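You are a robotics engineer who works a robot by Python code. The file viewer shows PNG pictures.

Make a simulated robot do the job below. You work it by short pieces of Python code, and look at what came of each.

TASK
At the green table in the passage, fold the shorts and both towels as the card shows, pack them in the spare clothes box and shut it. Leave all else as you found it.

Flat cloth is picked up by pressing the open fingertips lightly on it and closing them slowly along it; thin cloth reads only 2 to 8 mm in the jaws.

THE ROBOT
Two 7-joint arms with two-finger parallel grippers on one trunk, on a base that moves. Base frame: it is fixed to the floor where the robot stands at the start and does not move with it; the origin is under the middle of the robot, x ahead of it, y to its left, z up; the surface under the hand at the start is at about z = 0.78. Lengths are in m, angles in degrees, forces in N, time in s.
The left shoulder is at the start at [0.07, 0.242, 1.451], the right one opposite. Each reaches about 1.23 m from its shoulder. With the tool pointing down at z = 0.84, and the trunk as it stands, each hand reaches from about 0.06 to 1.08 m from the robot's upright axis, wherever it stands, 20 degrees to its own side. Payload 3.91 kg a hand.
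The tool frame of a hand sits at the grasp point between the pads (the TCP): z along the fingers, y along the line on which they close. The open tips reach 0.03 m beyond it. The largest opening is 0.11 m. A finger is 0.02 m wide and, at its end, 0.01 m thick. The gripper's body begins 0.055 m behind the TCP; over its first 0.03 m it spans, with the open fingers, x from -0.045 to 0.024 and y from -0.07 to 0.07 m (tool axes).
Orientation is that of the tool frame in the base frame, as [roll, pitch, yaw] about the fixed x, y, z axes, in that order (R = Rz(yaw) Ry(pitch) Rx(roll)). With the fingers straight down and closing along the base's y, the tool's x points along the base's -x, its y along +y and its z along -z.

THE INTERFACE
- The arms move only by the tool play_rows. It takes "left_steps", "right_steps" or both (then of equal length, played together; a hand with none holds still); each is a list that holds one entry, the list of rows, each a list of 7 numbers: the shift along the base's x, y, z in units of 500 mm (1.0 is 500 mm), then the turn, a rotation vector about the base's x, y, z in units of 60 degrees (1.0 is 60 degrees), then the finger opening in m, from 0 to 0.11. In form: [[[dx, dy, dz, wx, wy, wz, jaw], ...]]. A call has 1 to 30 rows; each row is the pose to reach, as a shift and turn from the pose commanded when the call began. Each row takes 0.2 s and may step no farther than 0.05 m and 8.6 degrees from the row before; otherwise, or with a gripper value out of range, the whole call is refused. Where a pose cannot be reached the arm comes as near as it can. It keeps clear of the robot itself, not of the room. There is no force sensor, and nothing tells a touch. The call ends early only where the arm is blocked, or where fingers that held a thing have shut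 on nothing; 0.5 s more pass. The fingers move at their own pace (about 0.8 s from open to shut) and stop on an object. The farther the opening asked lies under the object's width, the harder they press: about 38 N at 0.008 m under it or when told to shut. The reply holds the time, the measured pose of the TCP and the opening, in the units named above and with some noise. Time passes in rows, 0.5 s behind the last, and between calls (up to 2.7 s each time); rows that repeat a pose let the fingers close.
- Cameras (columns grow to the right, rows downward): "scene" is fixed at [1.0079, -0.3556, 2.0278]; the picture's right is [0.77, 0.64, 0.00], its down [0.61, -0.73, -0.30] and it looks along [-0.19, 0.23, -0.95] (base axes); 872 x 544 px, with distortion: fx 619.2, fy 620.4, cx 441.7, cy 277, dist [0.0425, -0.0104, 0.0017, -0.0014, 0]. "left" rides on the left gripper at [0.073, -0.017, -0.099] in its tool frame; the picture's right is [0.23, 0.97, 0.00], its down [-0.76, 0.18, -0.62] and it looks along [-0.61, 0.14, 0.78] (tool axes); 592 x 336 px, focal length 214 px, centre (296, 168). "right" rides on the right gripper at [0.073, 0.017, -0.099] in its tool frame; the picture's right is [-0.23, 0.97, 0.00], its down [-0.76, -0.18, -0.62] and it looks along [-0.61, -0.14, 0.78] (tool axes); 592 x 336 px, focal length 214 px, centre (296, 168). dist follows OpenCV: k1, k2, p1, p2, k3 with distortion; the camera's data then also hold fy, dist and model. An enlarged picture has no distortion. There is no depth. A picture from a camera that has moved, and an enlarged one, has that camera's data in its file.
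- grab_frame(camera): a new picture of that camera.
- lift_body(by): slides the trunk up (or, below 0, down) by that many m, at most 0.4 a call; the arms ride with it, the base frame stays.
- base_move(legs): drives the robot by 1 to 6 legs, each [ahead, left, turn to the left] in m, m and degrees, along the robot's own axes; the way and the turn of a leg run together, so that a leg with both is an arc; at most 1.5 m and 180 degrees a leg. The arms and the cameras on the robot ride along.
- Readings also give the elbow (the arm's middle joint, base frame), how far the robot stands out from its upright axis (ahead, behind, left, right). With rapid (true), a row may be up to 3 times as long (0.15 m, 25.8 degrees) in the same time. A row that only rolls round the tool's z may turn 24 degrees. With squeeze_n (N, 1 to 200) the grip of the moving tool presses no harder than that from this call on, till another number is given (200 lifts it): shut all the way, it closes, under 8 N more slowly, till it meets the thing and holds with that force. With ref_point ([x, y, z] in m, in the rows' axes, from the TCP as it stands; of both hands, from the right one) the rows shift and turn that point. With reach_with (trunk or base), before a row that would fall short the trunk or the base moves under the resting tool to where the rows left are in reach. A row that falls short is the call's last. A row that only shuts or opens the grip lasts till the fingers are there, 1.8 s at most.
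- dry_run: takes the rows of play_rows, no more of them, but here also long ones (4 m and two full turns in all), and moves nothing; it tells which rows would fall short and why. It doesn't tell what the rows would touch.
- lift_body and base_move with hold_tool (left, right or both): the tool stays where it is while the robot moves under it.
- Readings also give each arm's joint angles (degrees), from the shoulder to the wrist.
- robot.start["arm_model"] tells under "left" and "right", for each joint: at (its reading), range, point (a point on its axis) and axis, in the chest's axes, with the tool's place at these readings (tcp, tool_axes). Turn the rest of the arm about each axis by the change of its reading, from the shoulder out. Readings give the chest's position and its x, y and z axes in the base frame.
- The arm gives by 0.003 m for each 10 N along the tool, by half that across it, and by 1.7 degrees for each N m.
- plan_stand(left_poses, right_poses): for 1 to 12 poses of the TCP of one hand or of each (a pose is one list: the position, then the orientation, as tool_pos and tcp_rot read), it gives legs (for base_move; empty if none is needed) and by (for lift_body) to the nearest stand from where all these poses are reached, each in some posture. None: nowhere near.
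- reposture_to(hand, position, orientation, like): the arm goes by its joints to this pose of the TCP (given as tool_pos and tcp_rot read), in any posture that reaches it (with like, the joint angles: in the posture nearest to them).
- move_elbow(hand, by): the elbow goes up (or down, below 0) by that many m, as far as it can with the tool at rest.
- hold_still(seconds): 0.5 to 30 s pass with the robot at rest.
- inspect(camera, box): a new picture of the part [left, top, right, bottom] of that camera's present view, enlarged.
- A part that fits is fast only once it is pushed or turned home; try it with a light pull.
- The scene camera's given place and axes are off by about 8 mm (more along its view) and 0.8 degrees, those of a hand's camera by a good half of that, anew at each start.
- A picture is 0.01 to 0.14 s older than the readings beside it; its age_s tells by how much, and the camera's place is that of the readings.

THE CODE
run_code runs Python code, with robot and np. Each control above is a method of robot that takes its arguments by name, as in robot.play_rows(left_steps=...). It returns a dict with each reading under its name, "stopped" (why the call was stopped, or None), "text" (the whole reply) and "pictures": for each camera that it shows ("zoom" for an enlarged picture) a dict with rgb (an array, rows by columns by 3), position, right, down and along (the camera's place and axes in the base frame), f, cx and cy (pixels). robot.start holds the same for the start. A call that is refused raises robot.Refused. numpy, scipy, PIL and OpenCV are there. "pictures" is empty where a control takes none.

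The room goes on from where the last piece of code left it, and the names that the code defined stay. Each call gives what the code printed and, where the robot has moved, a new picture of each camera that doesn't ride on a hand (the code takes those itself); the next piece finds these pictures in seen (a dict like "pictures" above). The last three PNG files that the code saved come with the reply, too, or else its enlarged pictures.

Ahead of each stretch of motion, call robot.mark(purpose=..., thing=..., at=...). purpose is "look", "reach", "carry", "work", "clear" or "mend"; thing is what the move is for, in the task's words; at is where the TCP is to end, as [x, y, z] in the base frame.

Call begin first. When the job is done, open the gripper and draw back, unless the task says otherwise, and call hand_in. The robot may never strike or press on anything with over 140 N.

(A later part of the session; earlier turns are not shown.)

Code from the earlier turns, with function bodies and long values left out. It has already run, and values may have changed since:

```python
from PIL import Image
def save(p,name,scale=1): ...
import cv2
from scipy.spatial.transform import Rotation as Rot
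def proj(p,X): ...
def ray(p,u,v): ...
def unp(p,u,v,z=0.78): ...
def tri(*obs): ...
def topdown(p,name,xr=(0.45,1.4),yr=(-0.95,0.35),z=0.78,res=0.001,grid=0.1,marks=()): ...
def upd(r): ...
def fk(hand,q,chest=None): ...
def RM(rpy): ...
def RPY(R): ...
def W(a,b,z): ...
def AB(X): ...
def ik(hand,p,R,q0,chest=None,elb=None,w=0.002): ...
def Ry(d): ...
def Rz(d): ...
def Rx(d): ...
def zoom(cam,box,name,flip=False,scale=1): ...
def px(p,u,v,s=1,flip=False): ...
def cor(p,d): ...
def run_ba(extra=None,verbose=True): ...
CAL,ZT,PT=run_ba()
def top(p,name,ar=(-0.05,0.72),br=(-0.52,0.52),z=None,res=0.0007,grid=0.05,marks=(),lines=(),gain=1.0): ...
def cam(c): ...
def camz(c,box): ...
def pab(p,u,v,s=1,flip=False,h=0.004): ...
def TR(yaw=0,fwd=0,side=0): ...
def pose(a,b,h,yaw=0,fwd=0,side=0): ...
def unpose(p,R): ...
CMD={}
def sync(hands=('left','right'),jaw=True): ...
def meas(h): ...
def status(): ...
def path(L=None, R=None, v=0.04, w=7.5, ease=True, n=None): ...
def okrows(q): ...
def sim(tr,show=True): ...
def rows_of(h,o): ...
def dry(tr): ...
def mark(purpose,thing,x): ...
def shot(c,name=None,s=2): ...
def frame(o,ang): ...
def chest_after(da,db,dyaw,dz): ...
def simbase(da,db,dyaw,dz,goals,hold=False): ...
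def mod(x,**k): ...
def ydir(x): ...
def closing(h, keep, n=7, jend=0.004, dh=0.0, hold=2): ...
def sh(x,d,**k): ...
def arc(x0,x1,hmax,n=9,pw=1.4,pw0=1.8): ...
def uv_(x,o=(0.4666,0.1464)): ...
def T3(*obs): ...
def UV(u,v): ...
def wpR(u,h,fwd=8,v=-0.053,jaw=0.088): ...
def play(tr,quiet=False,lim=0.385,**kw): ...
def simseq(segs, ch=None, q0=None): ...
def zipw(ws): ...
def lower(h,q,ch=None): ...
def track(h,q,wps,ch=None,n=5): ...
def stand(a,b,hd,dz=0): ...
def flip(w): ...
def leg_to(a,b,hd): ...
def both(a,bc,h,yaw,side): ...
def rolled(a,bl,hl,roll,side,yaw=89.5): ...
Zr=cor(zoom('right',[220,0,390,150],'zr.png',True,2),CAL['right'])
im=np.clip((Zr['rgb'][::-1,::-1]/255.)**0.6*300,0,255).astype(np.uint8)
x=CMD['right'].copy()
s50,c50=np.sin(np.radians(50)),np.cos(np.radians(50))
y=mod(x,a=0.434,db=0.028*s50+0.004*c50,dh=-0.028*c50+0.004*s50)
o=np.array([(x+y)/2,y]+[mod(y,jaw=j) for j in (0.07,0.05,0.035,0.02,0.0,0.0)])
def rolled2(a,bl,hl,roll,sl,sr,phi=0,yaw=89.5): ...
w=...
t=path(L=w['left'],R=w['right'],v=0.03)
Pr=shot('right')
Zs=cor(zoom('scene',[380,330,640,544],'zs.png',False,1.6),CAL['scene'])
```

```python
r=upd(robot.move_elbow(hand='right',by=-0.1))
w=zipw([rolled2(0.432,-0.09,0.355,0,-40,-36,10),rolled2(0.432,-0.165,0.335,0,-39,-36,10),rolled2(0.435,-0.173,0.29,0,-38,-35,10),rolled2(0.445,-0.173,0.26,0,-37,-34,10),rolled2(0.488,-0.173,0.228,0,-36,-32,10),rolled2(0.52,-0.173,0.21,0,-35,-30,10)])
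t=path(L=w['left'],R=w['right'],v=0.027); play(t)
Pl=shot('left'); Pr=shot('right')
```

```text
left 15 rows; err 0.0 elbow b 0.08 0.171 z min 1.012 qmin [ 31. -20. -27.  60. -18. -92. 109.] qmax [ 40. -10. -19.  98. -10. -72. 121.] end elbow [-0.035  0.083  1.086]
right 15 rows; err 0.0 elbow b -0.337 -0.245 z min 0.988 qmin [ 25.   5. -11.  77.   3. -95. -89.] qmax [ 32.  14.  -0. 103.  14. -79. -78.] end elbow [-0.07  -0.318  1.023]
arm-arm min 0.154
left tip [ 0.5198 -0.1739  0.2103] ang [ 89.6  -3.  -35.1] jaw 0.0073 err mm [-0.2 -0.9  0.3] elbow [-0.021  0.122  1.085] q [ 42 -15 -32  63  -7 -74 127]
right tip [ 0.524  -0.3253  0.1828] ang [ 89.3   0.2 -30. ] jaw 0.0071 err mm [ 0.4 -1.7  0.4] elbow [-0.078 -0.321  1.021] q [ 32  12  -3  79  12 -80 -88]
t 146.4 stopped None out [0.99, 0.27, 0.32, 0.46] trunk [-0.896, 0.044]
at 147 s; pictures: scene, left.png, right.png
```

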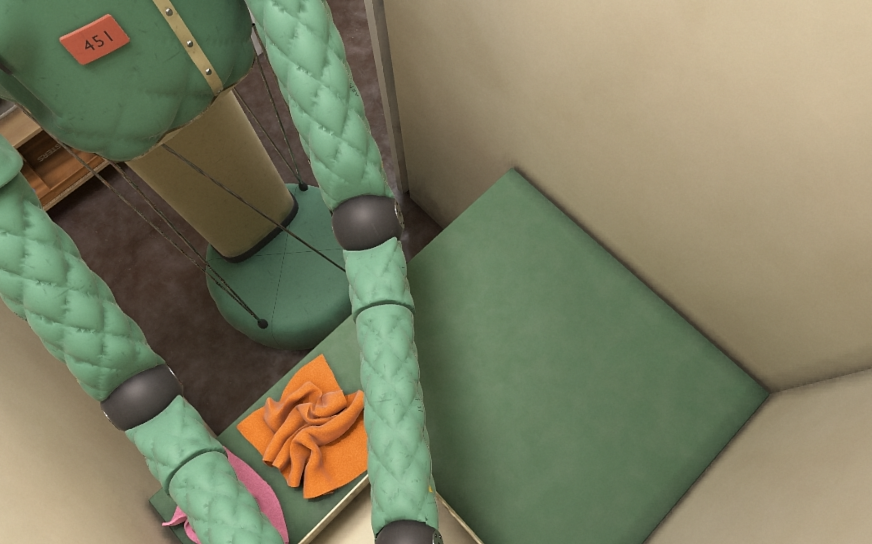

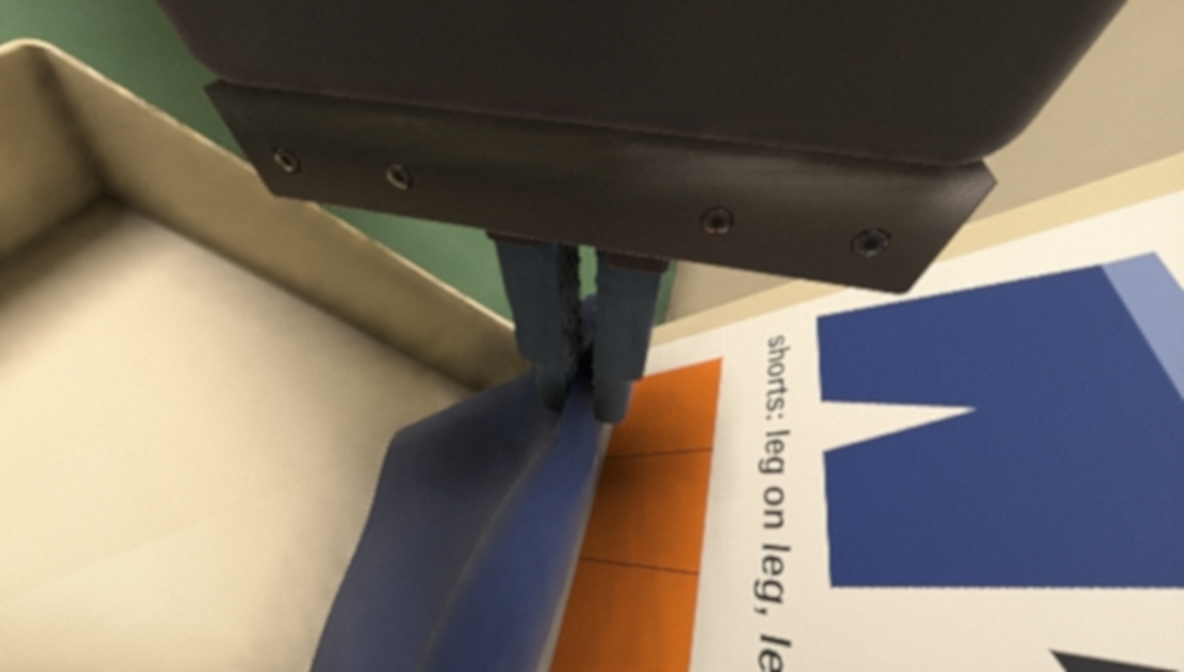

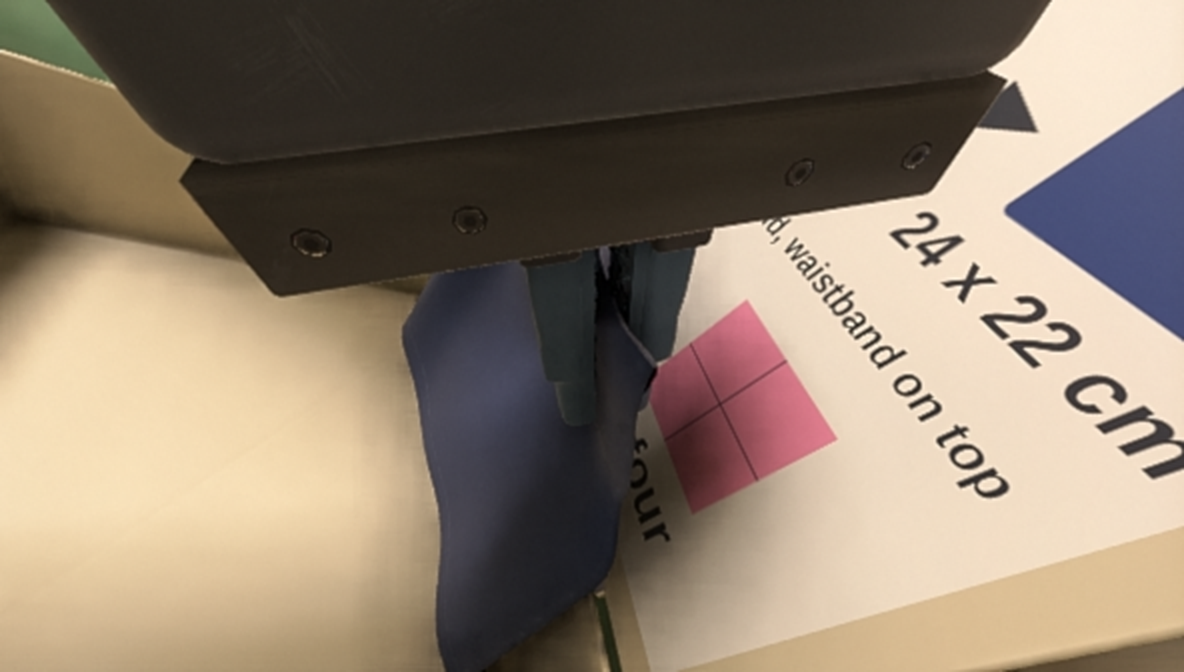

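```python
c,e=T3((Pl,393,438,2,1),(Pr,403,330,2,1)); print(c,e)
w=zipw([rolled2(0.52,-0.173,0.19,0,-35,-30,10),rolled2(0.495,-0.173,0.172,0,-33,-30,18),rolled2(0.45,-0.173,0.152,0,-28,-28,32),rolled2(0.40,-0.173,0.12,0,-21,-25,48),rolled2(0.365,-0.173,0.08,0,-14,-21,64),rolled2(0.348,-0.173,0.05,0,-8,-17,76)])
t=path(L=w['left'],R=w['right'],v=0.02); play(t)
Pl=shot('left'); Pr=shot('right')
```

```text
[ 0.4862 -0.169   0.0233] [0.8 0.8]
left 13 rows; err 0.0 elbow b 0.116 0.126 z min 1.016 qmin [ 30. -16. -33.  59.  -7. -89. 123.] qmax [ 42. -14. -30.  69.   1. -71. 127.] end elbow [-0.098  0.116  1.018]
right 13 rows; err 0.0 elbow b -0.331 -0.32 z min 0.96 qmin [ 18.  12.  -3.  77.  12. -86. -89.] qmax [ 32.  13.  -2.  87.  13. -77. -88.] end elbow [-0.186 -0.331  0.96 ]
arm-arm min 0.154
left tip [ 0.3468 -0.1744  0.0505] ang [89.7 -2.8 -7.9] jaw 0.007 err mm [-1.2 -1.4  0.5] elbow [-0.083  0.15   1.022] q [ 32 -11 -38  66   8 -90 129]
right tip [ 0.3732 -0.3249  0.0433] ang [ 89.4   0.2 -17.2] jaw 0.007 err mm [-0.6 -1.2  0. ] elbow [-0.195 -0.331  0.96 ] q [ 18  14  -3  87  13 -86 -87]
t 150.2 stopped None out [0.86, 0.27, 0.32, 0.46] trunk [-0.896, 0.044]
at 150 s; pictures: scene, left.png, right.png
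```

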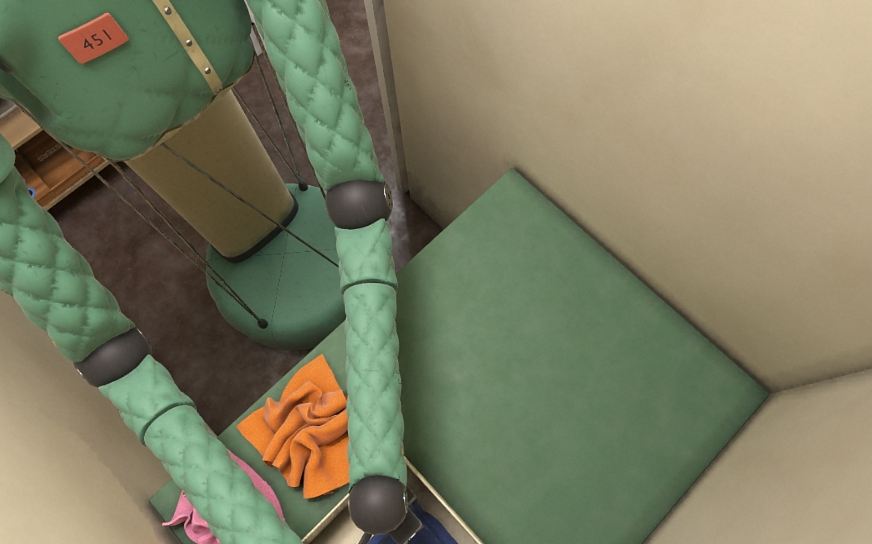

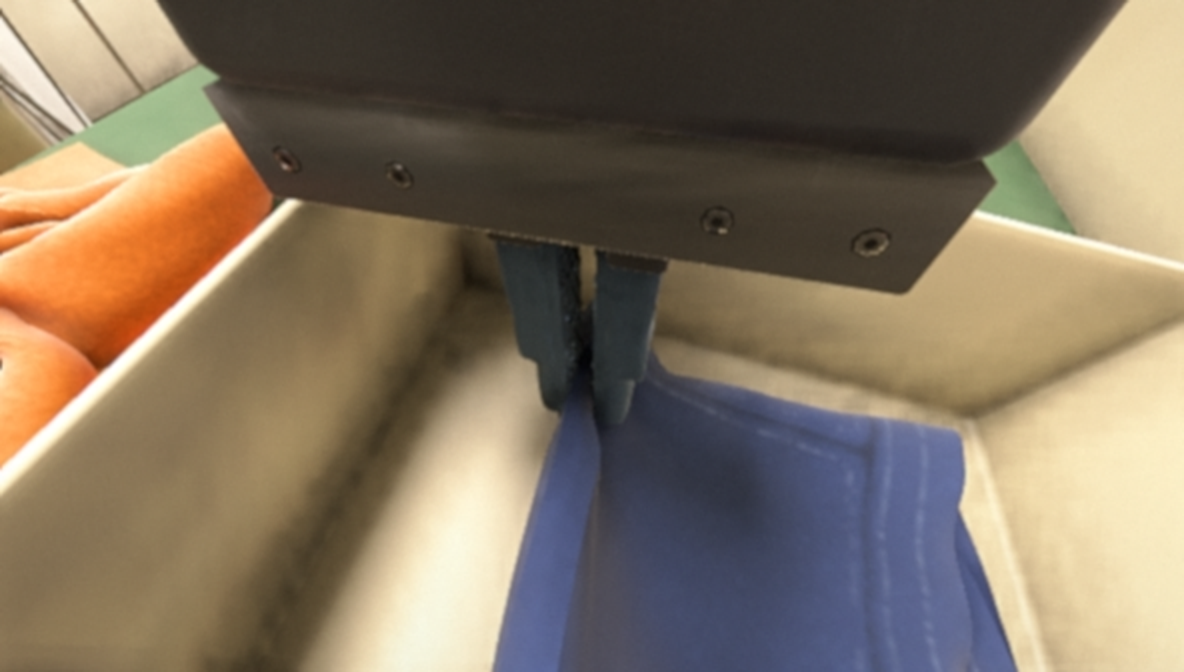

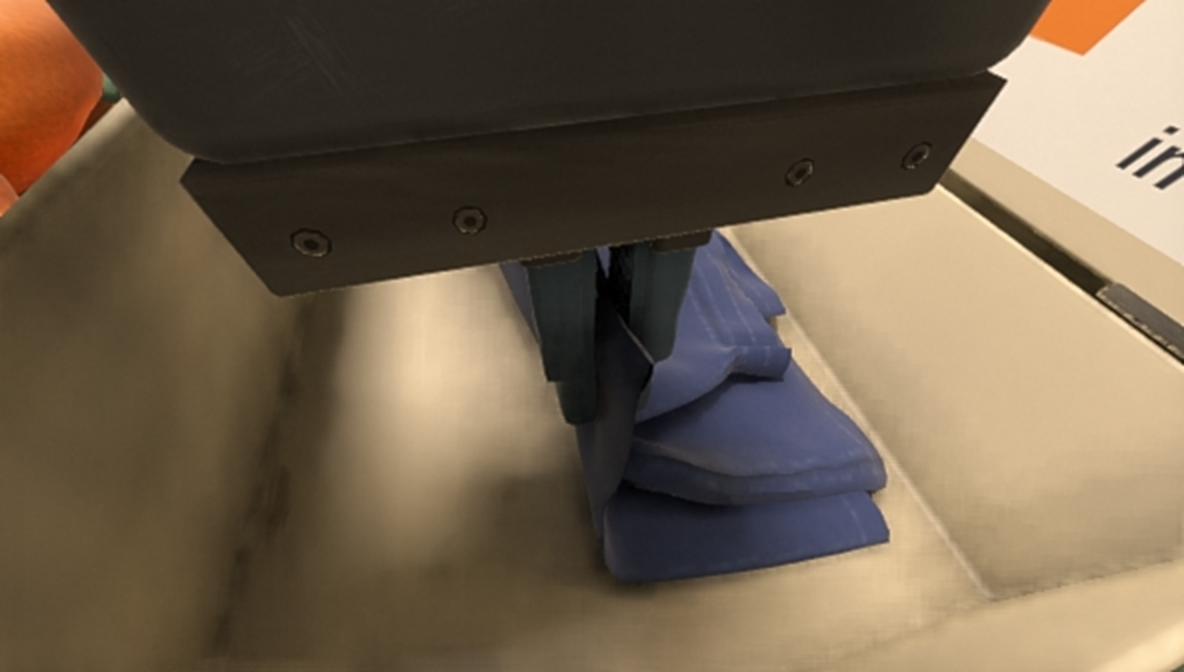

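```python
for n,(p,u,v,h) in dict(hemOuter=(Pr,889,541,.012),hemInner=(Pr,886,485,.018),waistR=(Pr,784,378,.025),waistR2=(Pr,786,315,.012),bendR=(Pr,612,578,.012),waistL=(Pl,962,433,.025),floorBL=(Pl,976,416,.003),floorFL=(Pl,466,283,.003),floorBR=(Pr,990,598,.003)).items(): print(n,pab(p,u,v,2,True,h).round(3))
```

```text
hemOuter [ 0.496 -0.384  0.791]
hemInner [ 0.507 -0.365  0.797]
waistR [ 0.478 -0.31   0.804]
waistR2 [ 0.527 -0.256  0.791]
bendR [ 0.373 -0.375  0.791]
waistL [ 0.514 -0.13   0.804]
floorBL [ 0.548 -0.101  0.782]
floorFL [ 0.268 -0.105  0.782]
floorBR [ 0.542 -0.413  0.782]
at 150 s; pictures: none, as the robot has not moved
```

```python
l=[0.338,-0.173,0.028,89.5,-3,-3,0]; r_=[0.352,-0.3235,0.028,89.5,0,-9,0]
oL=np.array([(CMD['left']+l)/2,l,mod(l,jaw=0.025),mod(l,jaw=0.05),mod(l,jaw=0.06,dh=0.008,da=-0.003),mod(l,jaw=0.06,dh=0.022,da=-0.012),mod(l,jaw=0.06,dh=0.045,da=-0.012,side=-6),mod(l,jaw=0.06,dh=0.085,da=-0.005,side=-10),mod(l,jaw=0.06,dh=0.125,da=0.0,side=-15)])
oR=np.array([(CMD['right']+r_)/2,r_,mod(r_,jaw=0.025),mod(r_,jaw=0.05),mod(r_,jaw=0.07,dh=0.008,da=-0.004,side=-6),mod(r_,jaw=0.07,dh=0.022,da=-0.02,side=-4),mod(r_,jaw=0.07,dh=0.045,da=-0.024,side=-6),mod(r_,jaw=0.07,dh=0.085,da=-0.018,side=-11),mod(r_,jaw=0.07,dh=0.125,da=-0.012,side=-16)])
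play({'left':oL[:2],'right':oR[:2]},quiet=True); mark('clear','the folded shorts',oR[-1]); play({'left':oL[2:],'right':oR[2:]})
Pl=shot('left'); Pr=shot('right')
```

```text
left 7 rows; err 0.0 elbow b 0.139 0.16 z min 1.018 qmin [ 32. -13. -39.  60.   5. -96. 127.] qmax [ 33. -10. -36.  78.  11. -90. 131.] end elbow [-0.081  0.16   1.018]
right 7 rows; err 0.0 elbow b -0.341 -0.329 z min 0.963 qmin [  18.   13.   -3.   83.   13. -101.  -88.] qmax [ 20.  14.  -1.  98.  14. -92. -86.] end elbow [-0.187 -0.341  0.963]
arm-arm min 0.155
left tip [ 0.3369 -0.1739  0.1544] ang [ 89.4  -2.7 -14.9] jaw 0.0595 err mm [-1.1 -0.9  1.4] elbow [-0.086  0.164  1.017] q [ 32 -10 -40  80   6 -97 131]
right tip [ 0.3393 -0.3249  0.1542] ang [ 89.8   0.2 -16.1] jaw 0.07 err mm [-0.7 -1.4  1.2] elbow [-0.194 -0.342  0.963] q [  18   14   -1   99   15 -100  -86]
t 153.4 stopped None out [0.84, 0.27, 0.32, 0.46] trunk [-0.896, 0.044]
at 153 s; pictures: scene, left.png, right.png
```

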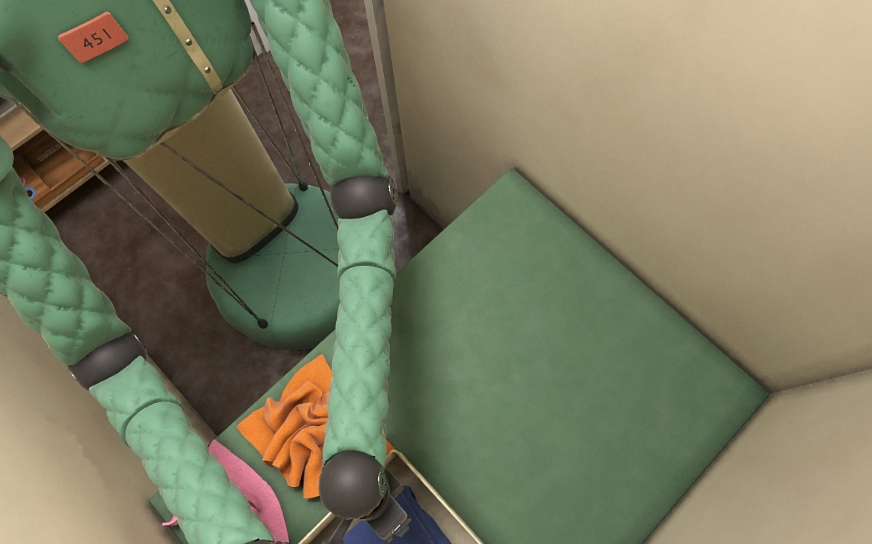

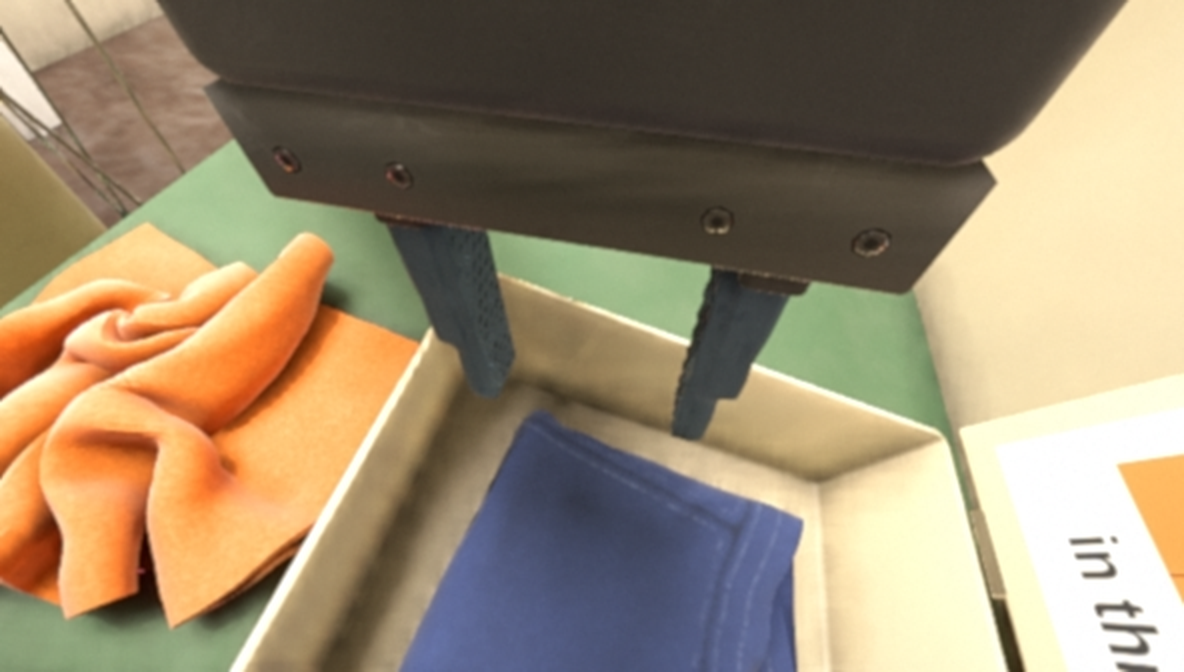

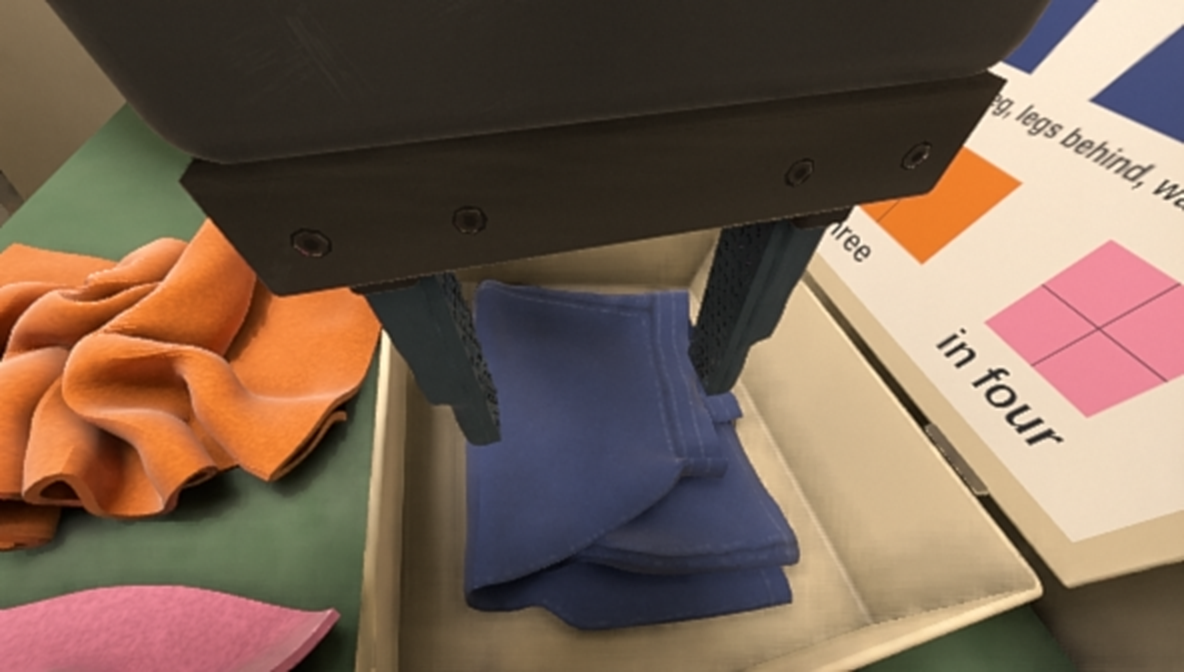

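```python
Zr=camz('right',[130,0,430,210]); top(Zr,'td.png',ar=(0.25,0.57),br=(-0.43,-0.09),res=0.0004,grid=0.02,z=ZT+0.018,gain=1.4)
print('waistL',T3((Pl,803,521,2,1),(Pr,688,292,2,1)),'foldL',T3((Pl,538,413,2,1),(Pr,484,281,2,1)))
pts=[pab(Pr,u,v,2,True,h)[:2] for u,v,h in [(484,281,.025),(688,292,.025),(742,415,.012),(798,560,.018),(791,602,.012),(580,628,.008),(470,603,.015),(467,450,.018)]]
print(np.round(pts,3),cv2.minAreaRect(np.array(pts,np.float32)))
Zo=cor(zoom('right',[392,40,592,260],'zo.png',True,2),CAL['right']); Zo2=cor(zoom('left',[380,0,592,240],'zo2.png',True,2),CAL['left'])
Pr_t,Pl_t=Pr,Pl
```

```text
waistL (array([ 0.507 , -0.149 ,  0.0373]), array([0.2, 0.2])) foldL (array([ 0.3256, -0.132 ,  0.0271]), array([0., 0.]))
[[ 0.326 -0.13 ]
 [ 0.519 -0.136]
 [ 0.52  -0.265]
 [ 0.501 -0.372]
 [ 0.487 -0.392]
 [ 0.357 -0.377]
 [ 0.302 -0.356]
 [ 0.305 -0.274]] ((0.4143083095550537, -0.2537051737308502), (0.2578311860561371, 0.2134503275156021), 83.53213500976562)
at 153 s; pictures: td.png, zo.png, zo2.png
```

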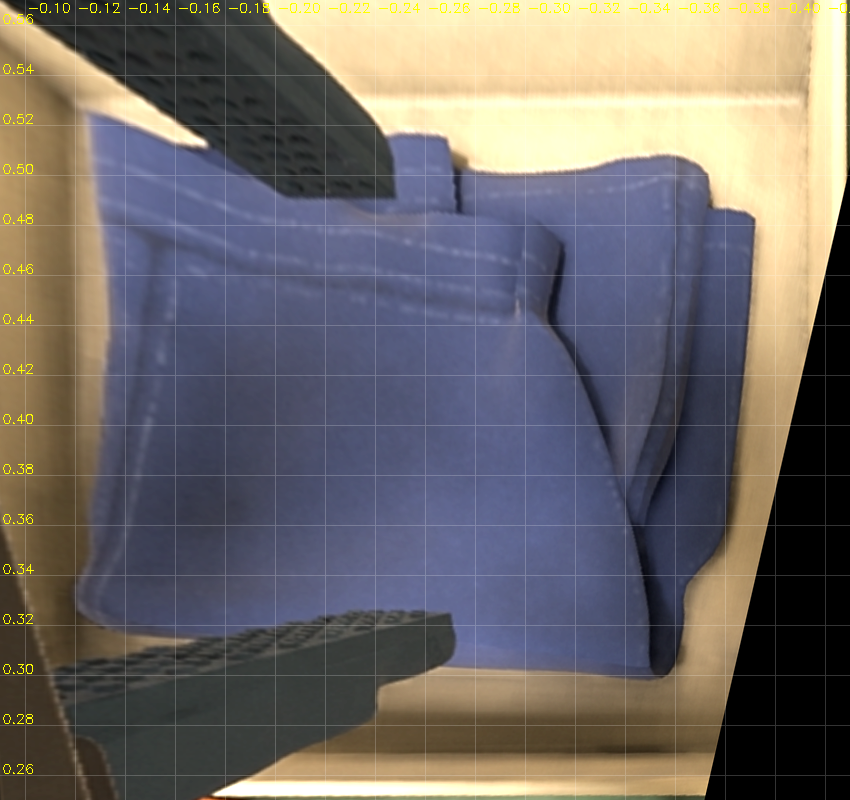

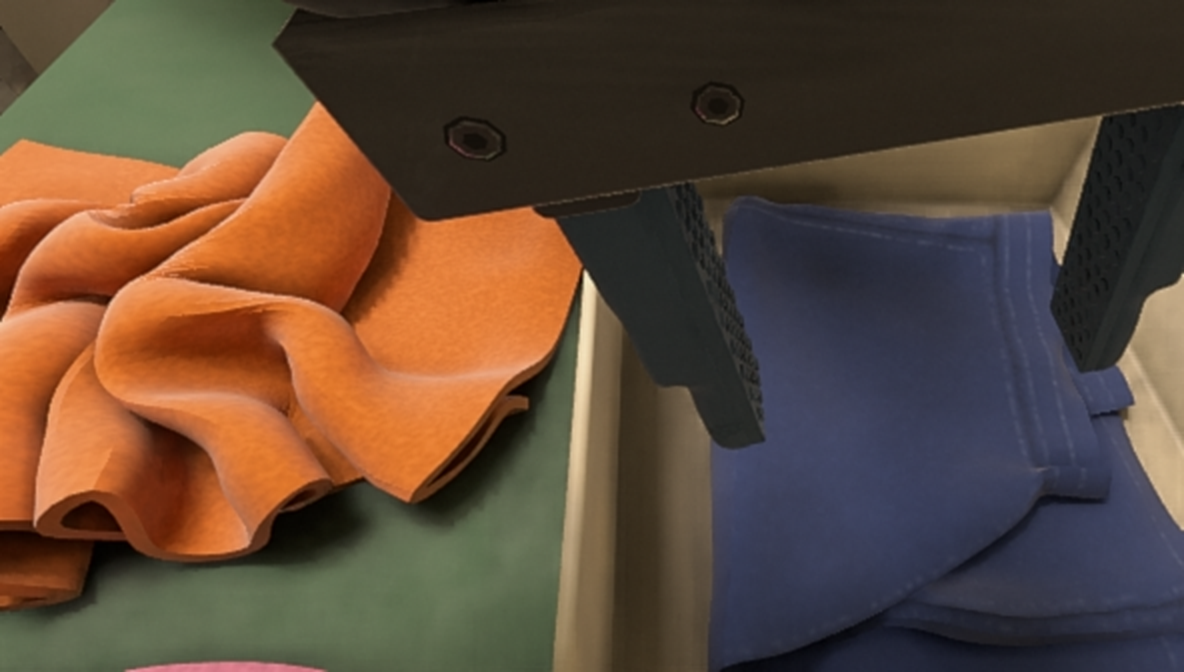

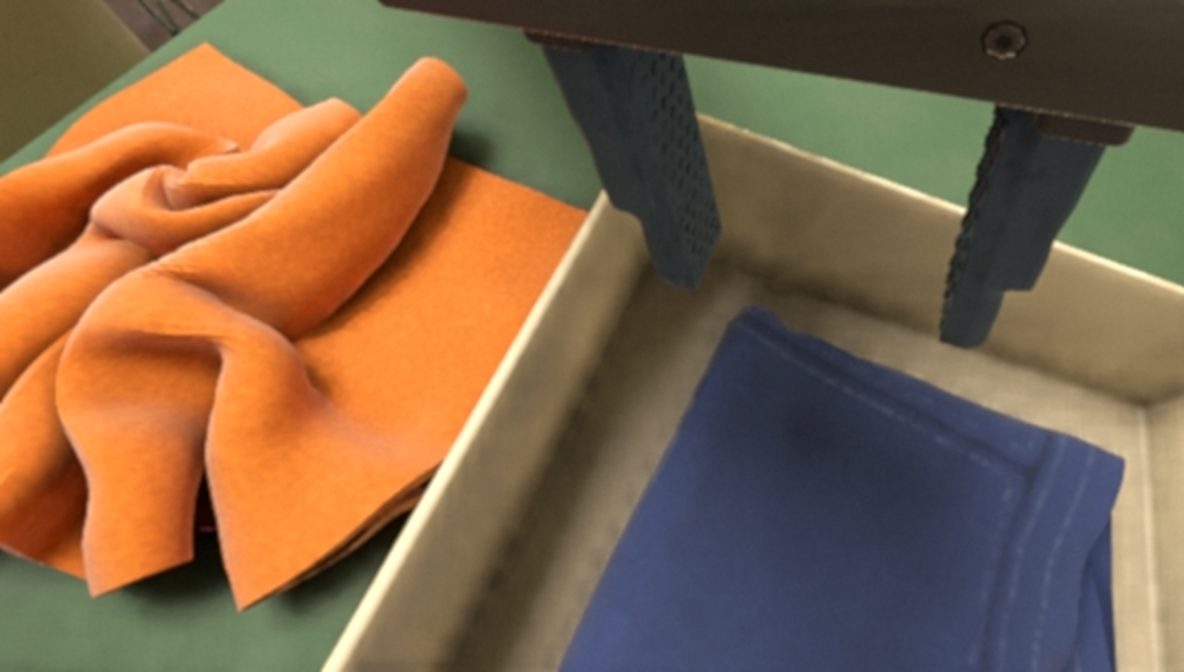

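```python
def lp(a,b,h,yaw,lean,side=0,jaw=0,roll=0):
    # lean: fingers tip ahead in the room; roll: fingers tip to the left in the room
    M=Rx(roll)@Ry(-lean)@Rz(yaw)@Rx(side); y,f,s=Rot.from_matrix(M).as_euler('ZYX',degrees=True); return [a,b,h,y,-f,s,jaw]
L=[lp(0.22,-0.07,0.17,70,15,0,0.055),lp(0.06,-0.03,0.11,45,12,0,0.05)]
R=[lp(0.38,-0.31,0.15,50,15,0,0.05),lp(0.495,-0.265,0.075,-5,16,0,0.036)]
t=path(L=L,R=R,v=0.035); mark('mend','the shorts\' inner waist corner',R[-1]); play(t)
Pr=shot('right'); Zr=cor(zoom('right',[170,30,410,190],'zr.png',True,2),CAL['right'])
```

```text
left 14 rows; err 0.0 elbow b 0.174 0.389 z min 0.949 qmin [  17.   -9.  -56.   81.    6. -108.  105.] qmax [ 32.  15. -40. 116.  13. -97. 130.] end elbow [-0.211  0.389  0.949]
right 14 rows; err 0.0 elbow b -0.332 -0.151 z min 0.961 qmin [  18.   -7.   -0.   67.  -13. -100.  -84.] qmax [ 35.  13.  19.  97.  14. -83.  -9.] end elbow [-0.051 -0.151  1.026]
arm-arm min 0.136
Traceback (most recent call last):
  File "code79", line 7, in <module>
    t=path(L=L,R=R,v=0.035); mark('mend','the shorts\' inner waist corner',R[-1]); play(t)
                                                                                   ~~~~^^^
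  File "code53", line 11, in play
    raise RuntimeError('not played: %s elbow %.3f risk %.3f err %.4f'%(h,eb.max(),risk.max(),max(x[1] for x in o)))
RuntimeError: not played: left elbow 0.389 risk 0.449 err 0.0000
at 153 s; pictures: none, as the robot has not moved
```

```python
t=path(L=[lp(0.24,-0.09,0.16,85,18,0,0.055),lp(0.13,-0.03,0.13,75,20,0,0.05)],R=[lp(0.36,-0.32,0.155,70,15,0,0.06),lp(0.42,-0.30,0.14,40,15,0,0.05)],v=0.04); play(t)
r=upd(robot.move_elbow(hand='left',by=-0.1))
t=path(L=[lp(0.06,-0.03,0.10,50,14,0,0.05)],R=[lp(0.495,-0.265,0.075,-5,16,0,0.036)],v=0.035); play(t)
Pr=shot('right'); Zr=cor(zoom('right',[170,30,410,190],'zr.png',True,2),CAL['right'])
```

```text
left 9 rows; err 0.0 elbow b 0.175 0.345 z min 0.937 qmin [  15.   -9.  -48.   82.    3. -104.  124.] qmax [ 31.  10. -40. 114.   5. -97. 131.] end elbow [-0.224  0.345  0.937]
right 9 rows; err 0.0 elbow b -0.335 -0.225 z min 0.962 qmin [  18.    1.   -0.   85.   -0. -101.  -85.] qmax [ 27.  14.   9.  98.  14. -97. -49.] end elbow [-0.109 -0.225  0.984]
arm-arm min 0.168
left tip [ 0.1291 -0.0315  0.1313] ang [ 75.9   5.1 -19.4] jaw 0.0503 err mm [-0.9 -1.5  1.3] elbow [-0.23   0.345  0.937] q [  15   10  -48  114    2 -103  124]
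right tip [ 0.4193 -0.3014  0.1398] ang [41.  11.4 -9.6] jaw 0.051 err mm [-0.7 -1.4 -0.2] elbow [-0.115 -0.225  0.983] q [ 26   1   9  86   0 -97 -49]
t 155.8 stopped None out [0.91, 0.27, 0.4, 0.4] trunk [-0.896, 0.044]
left 8 rows; err 0.0 elbow b 0.3 0.349 z min 0.921 qmin [   9.    5.  -49.  113.   -3. -105.  101.] qmax [  10.   10.  -42.  116.    3. -103.  115.] end elbow [-0.274  0.349  0.925]
right 8 rows; err 0.0 elbow b -0.217 -0.151 z min 0.988 qmin [ 27.  -7.   9.  67. -12. -96. -46.] qmax [ 35.   1.  19.  83.  -1. -83.  -9.] end elbow [-0.052 -0.151  1.028]
arm-arm min 0.136
left tip [ 0.0599 -0.0307  0.1013] ang [ 51.2   9.  -10.7] jaw 0.0503 err mm [-0.1 -0.7  1.3] elbow [-0.282  0.346  0.924] q [   9   10  -49  117    3 -106  101]
right tip [ 0.4945 -0.2667  0.0747] ang [-5.1 15.9  1.3] jaw 0.036 err mm [-0.5 -1.7 -0.3] elbow [-0.065 -0.183  1.016] q [ 33  -3  12  69  -7 -85  -5]
t 158.8 stopped None out [0.97, 0.27, 0.4, 0.36] trunk [-0.896, 0.044]
at 159 s; pictures: scene, right.png, zr.png
```

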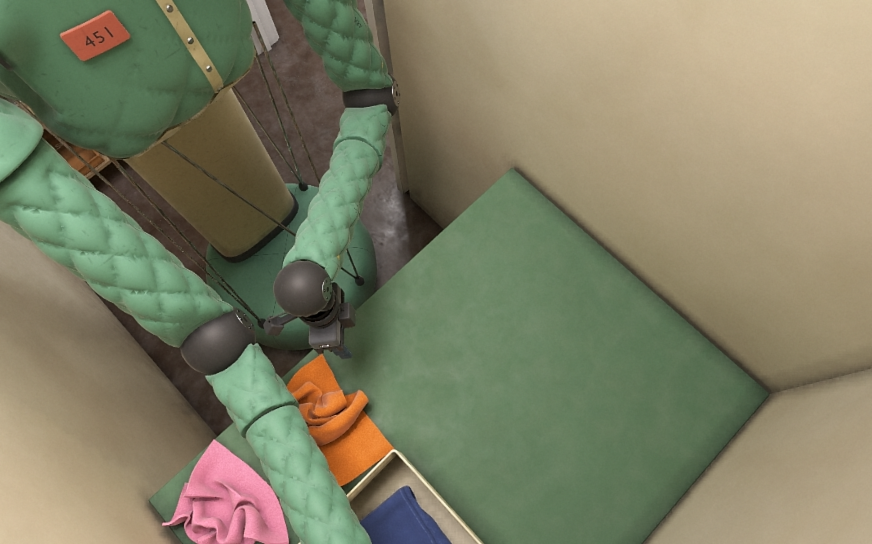

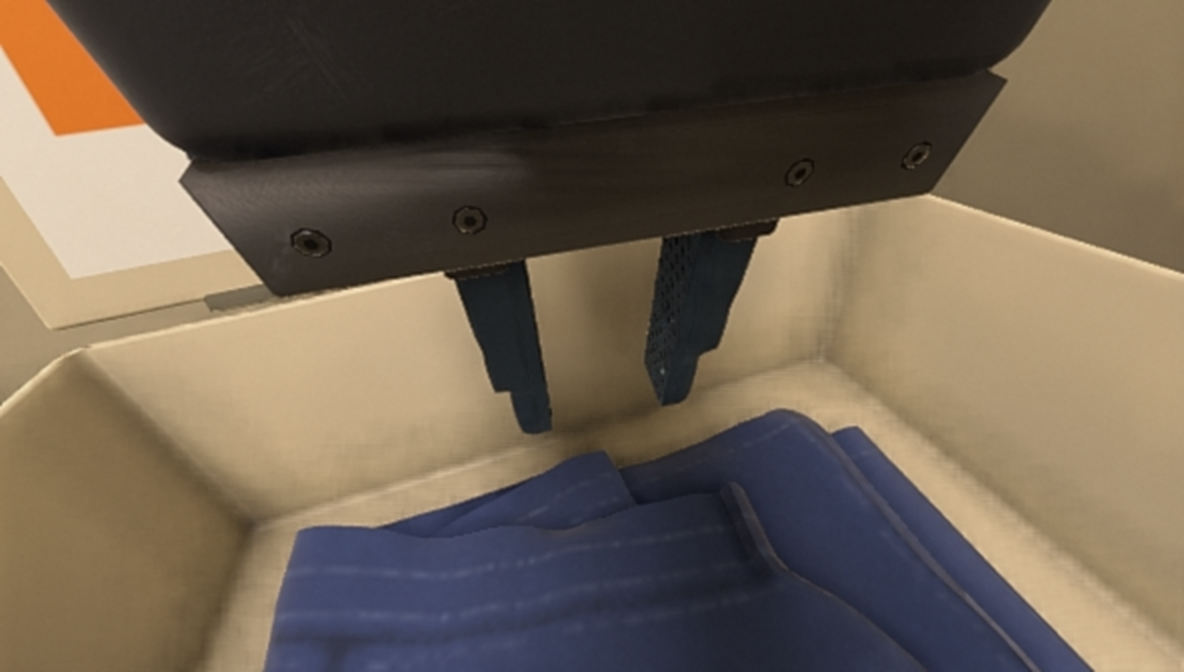

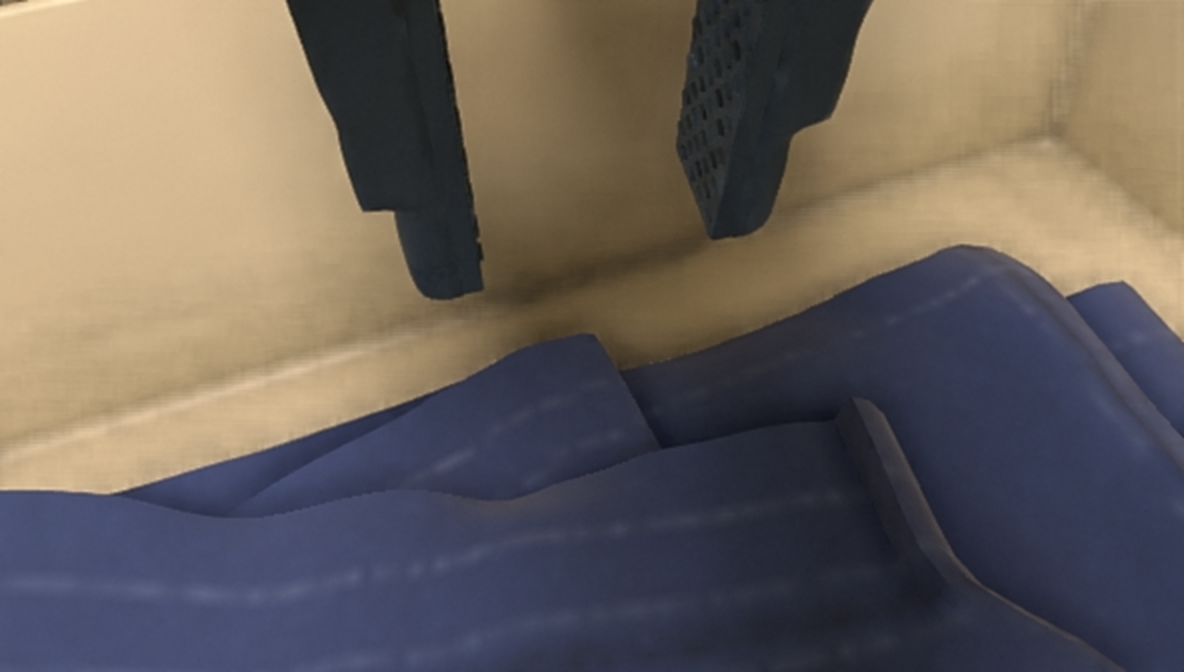

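```python
print('inner',T3((Pr_t,742,415,2,1),(Pr,606,451,2,1)))
print('outer',T3((Pr_t,725,466,2,1),(Pr,734,483,2,1)))
print('centre',T3((Pr_t,688,292,2,1),(Pr,300,530,2,1),(Pl_t,803,521,2,1)))
print('hem in',T3((Pr_t,798,560,2,1),(Pr,800,412,2,1)),'hem out',T3((Pr_t,791,602,2,1),(Pr,858,427,2,1)))
print('inner seam at outer edge',T3((Pr_t,714,424,2,1),(Pr,638,504,2,1)))
top(Zr,'td.png',ar=(0.42,0.56),br=(-0.42,-0.16),res=0.00025,grid=0.02,z=ZT+0.018,gain=1.5);
```

```text
inner (array([ 0.5106, -0.2702,  0.0219]), array([0.6, 0.6]))
outer (array([ 0.472, -0.31 ,  0.028]), array([0.5, 0.5]))
centre (array([ 0.5068, -0.1496,  0.0372]), array([0.6, 1.1, 0.6]))
hem in (array([ 0.507 , -0.3713,  0.01  ]), array([0.9, 0.9])) hem out (array([ 0.4902, -0.3915,  0.0072]), array([0.5, 0.5]))
inner seam at outer edge (array([ 0.4833, -0.2743,  0.0197]), array([1., 1.]))
at 159 s; pictures: td.png
```

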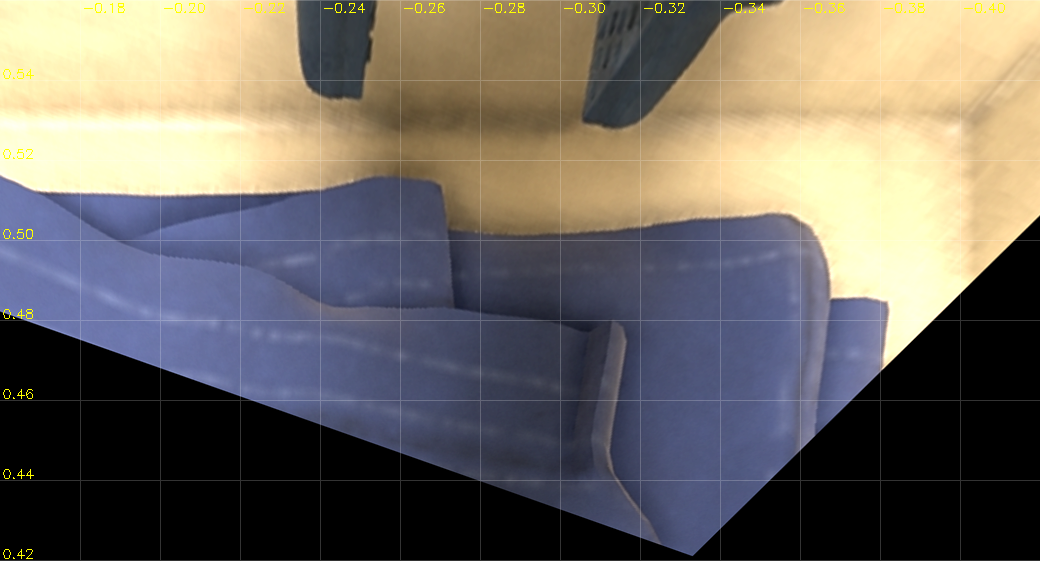

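```python
g=[0.502,-0.265,0.04,-5,16,0,0.036]
play(path(R=[g,mod(g,h=0.0135)],v=0.014),quiet=True)
c=closing('right',+1,n=6,jend=0.005); play({'right':c})
Zr=cor(zoom('right',[170,30,410,190],'zr.png',True,2),CAL['right'])
```

```text
right 7 rows; err 0.0 elbow b -0.188 -0.181 z min 1.023 qmin [ 34.  -3.  11.  59.  -8. -76.  -4.] qmax [ 34.  -2.  12.  59.  -7. -76.  -3.] end elbow [-0.053 -0.181  1.023]
left tip [ 0.0599 -0.0307  0.1015] ang [ 51.3   8.9 -10.8] jaw 0.0503 err mm [-0.1 -0.7  1.5] elbow [-0.282  0.346  0.924] q [   9   10  -49  117    3 -106  101]
right tip [ 0.503  -0.2519  0.015 ] ang [-5.2 15.9  0.2] jaw 0.0077 err mm [-0.3 -2.4  1.5] elbow [-0.061 -0.182  1.019] q [ 33  -3  11  61  -8 -77  -3]
t 162.0 stopped None out [0.98, 0.27, 0.4, 0.34] trunk [-0.896, 0.044]
at 162 s; pictures: scene, zr.png
```

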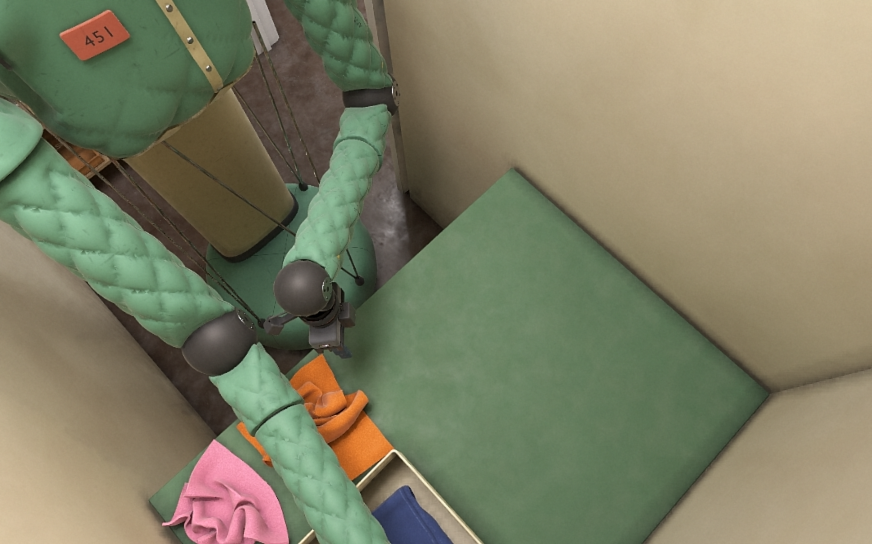

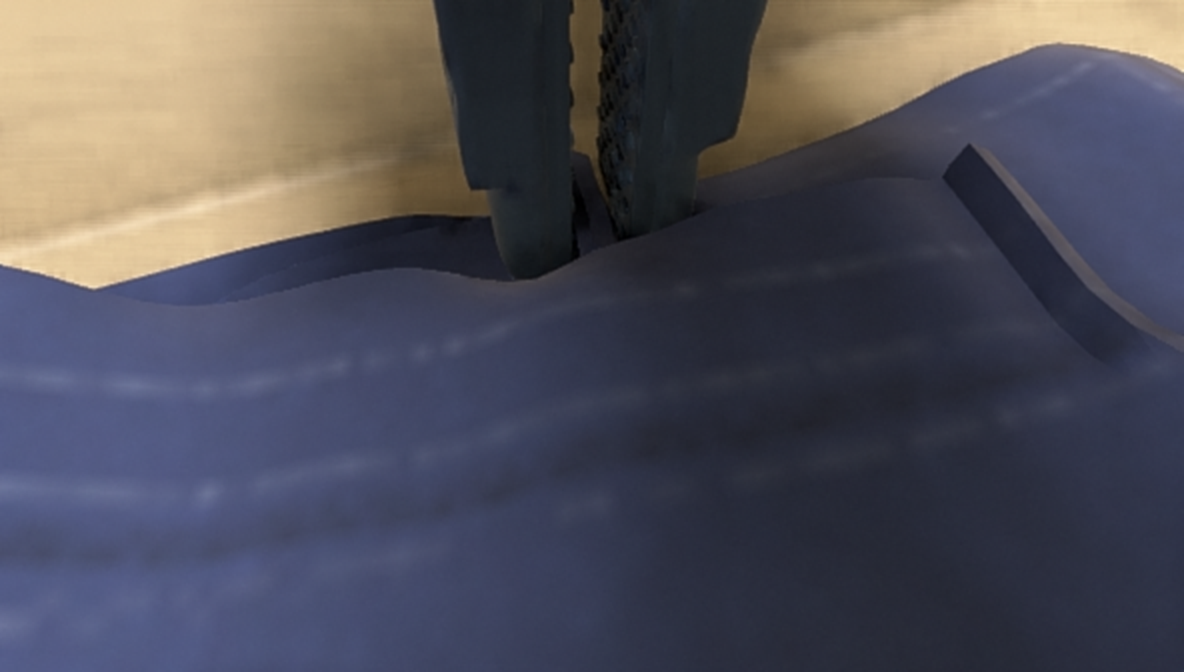

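```python
x=CMD['right'].copy()
play(path(R=[mod(x,dh=0.007,db=-0.006),mod(x,dh=0.007,db=-0.04,da=-0.008)],v=0.009))
Pr=shot('right')
```

```text
right 6 rows; err 0.0 elbow b -0.201 -0.182 z min 1.019 qmin [ 33.  -3.  11.  59.  -8. -77.  -5.] qmax [ 34.  -1.  13.  61.  -6. -77.  -3.] end elbow [-0.059 -0.201  1.019]
left tip [ 0.0598 -0.0309  0.1014] ang [ 51.3   8.9 -10.7] jaw 0.0503 err mm [-0.2 -0.9  1.4] elbow [-0.282  0.346  0.924] q [   9   10  -49  117    3 -106  101]
right tip [ 0.4953 -0.291   0.0212] ang [-5.2 15.9  0.3] jaw 0.0077 err mm [-0.  -1.4  0.7] elbow [-0.066 -0.201  1.015] q [ 33  -1  12  63  -6 -79  -5]
t 163.6 stopped None out [0.97, 0.27, 0.4, 0.38] trunk [-0.896, 0.044]
at 164 s; pictures: scene, right.png
```

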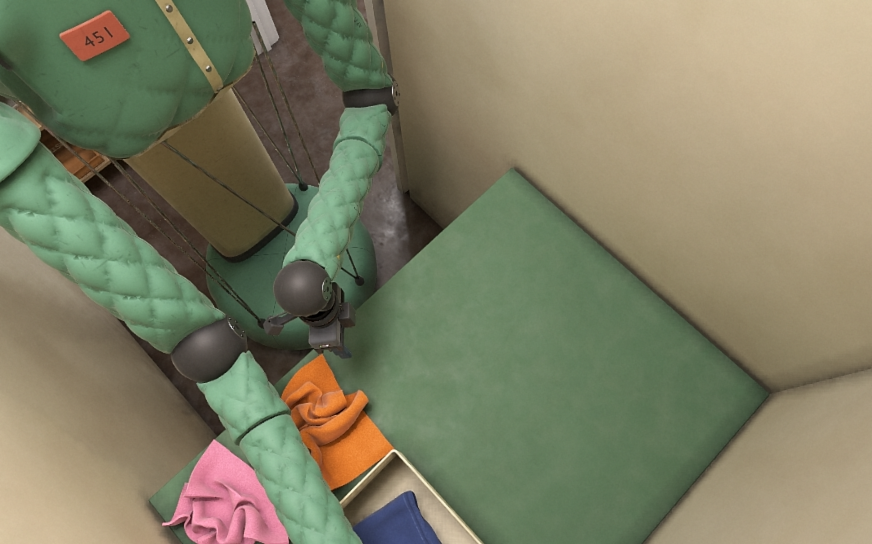

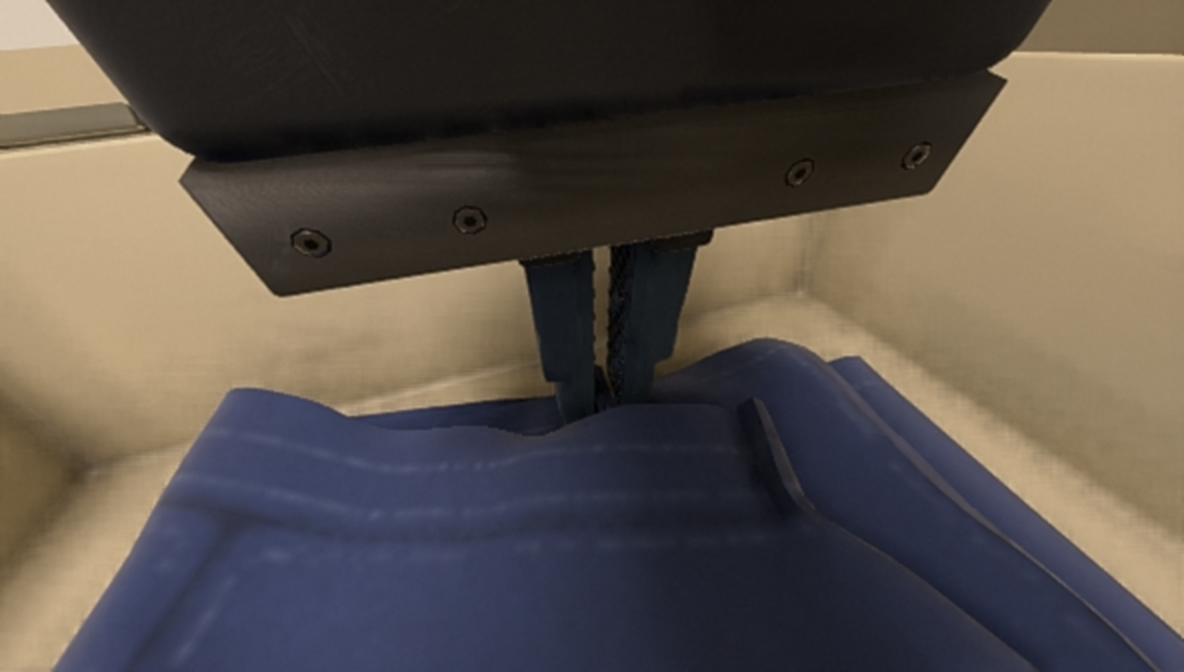

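```python
print(pab(Pr,757,399,2,True,0.028),pab(Pr,232,390,2,True,0.035),pab(Pr,858,357,2,True,0.007))
Pr_a=Pr
x=CMD['right'].copy()
o=np.array([mod(x,jaw=0.02),mod(x,jaw=0.034,db=-0.005),mod(x,jaw=0.04,db=-0.016,dh=0.003),mod(x,jaw=0.04,db=-0.022,dh=0.015),mod(x,jaw=0.04,db=-0.022,dh=0.045,da=-0.008),mod(x,jaw=0.045,db=-0.012,dh=0.085,da=-0.025),mod(x,jaw=0.05,db=0.0,dh=0.12,da=-0.055)])
mark('clear','the shorts',o[-1]); play({'right':o})
Pr=shot('right'); top(Pr,'td.png',ar=(0.25,0.57),br=(-0.43,-0.09),res=0.0004,grid=0.02,z=ZT+0.02,gain=1.4);
```

```text
[ 0.466634   -0.33134518  0.8074794 ] [ 0.52742385 -0.17455001  0.8144794 ] [ 0.48818388 -0.39654268  0.7864794 ]
right 7 rows; err 0.0 elbow b -0.212 -0.188 z min 0.995 qmin [ 29.  -2.  12.  61.  -6. -94.  -7.] qmax [ 34.  -0.  13.  82.  -5. -78.  -5.] end elbow [-0.092 -0.188  0.995]
left tip [ 0.0597 -0.0308  0.1014] ang [ 51.3   8.9 -10.8] jaw 0.0503 err mm [-0.3 -0.8  1.4] elbow [-0.282  0.346  0.924] q [   9   10  -49  117    3 -106  101]
right tip [ 0.4393 -0.291   0.1415] ang [-5.2 16.2  0.2] jaw 0.0496 err mm [-1.1 -1.4  1. ] elbow [-0.099 -0.191  0.992] q [ 28  -2  12  84  -6 -95  -6]
t 166.5 stopped None out [0.92, 0.27, 0.4, 0.38] trunk [-0.896, 0.044]
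at 167 s; pictures: scene, right.png, td.png
```

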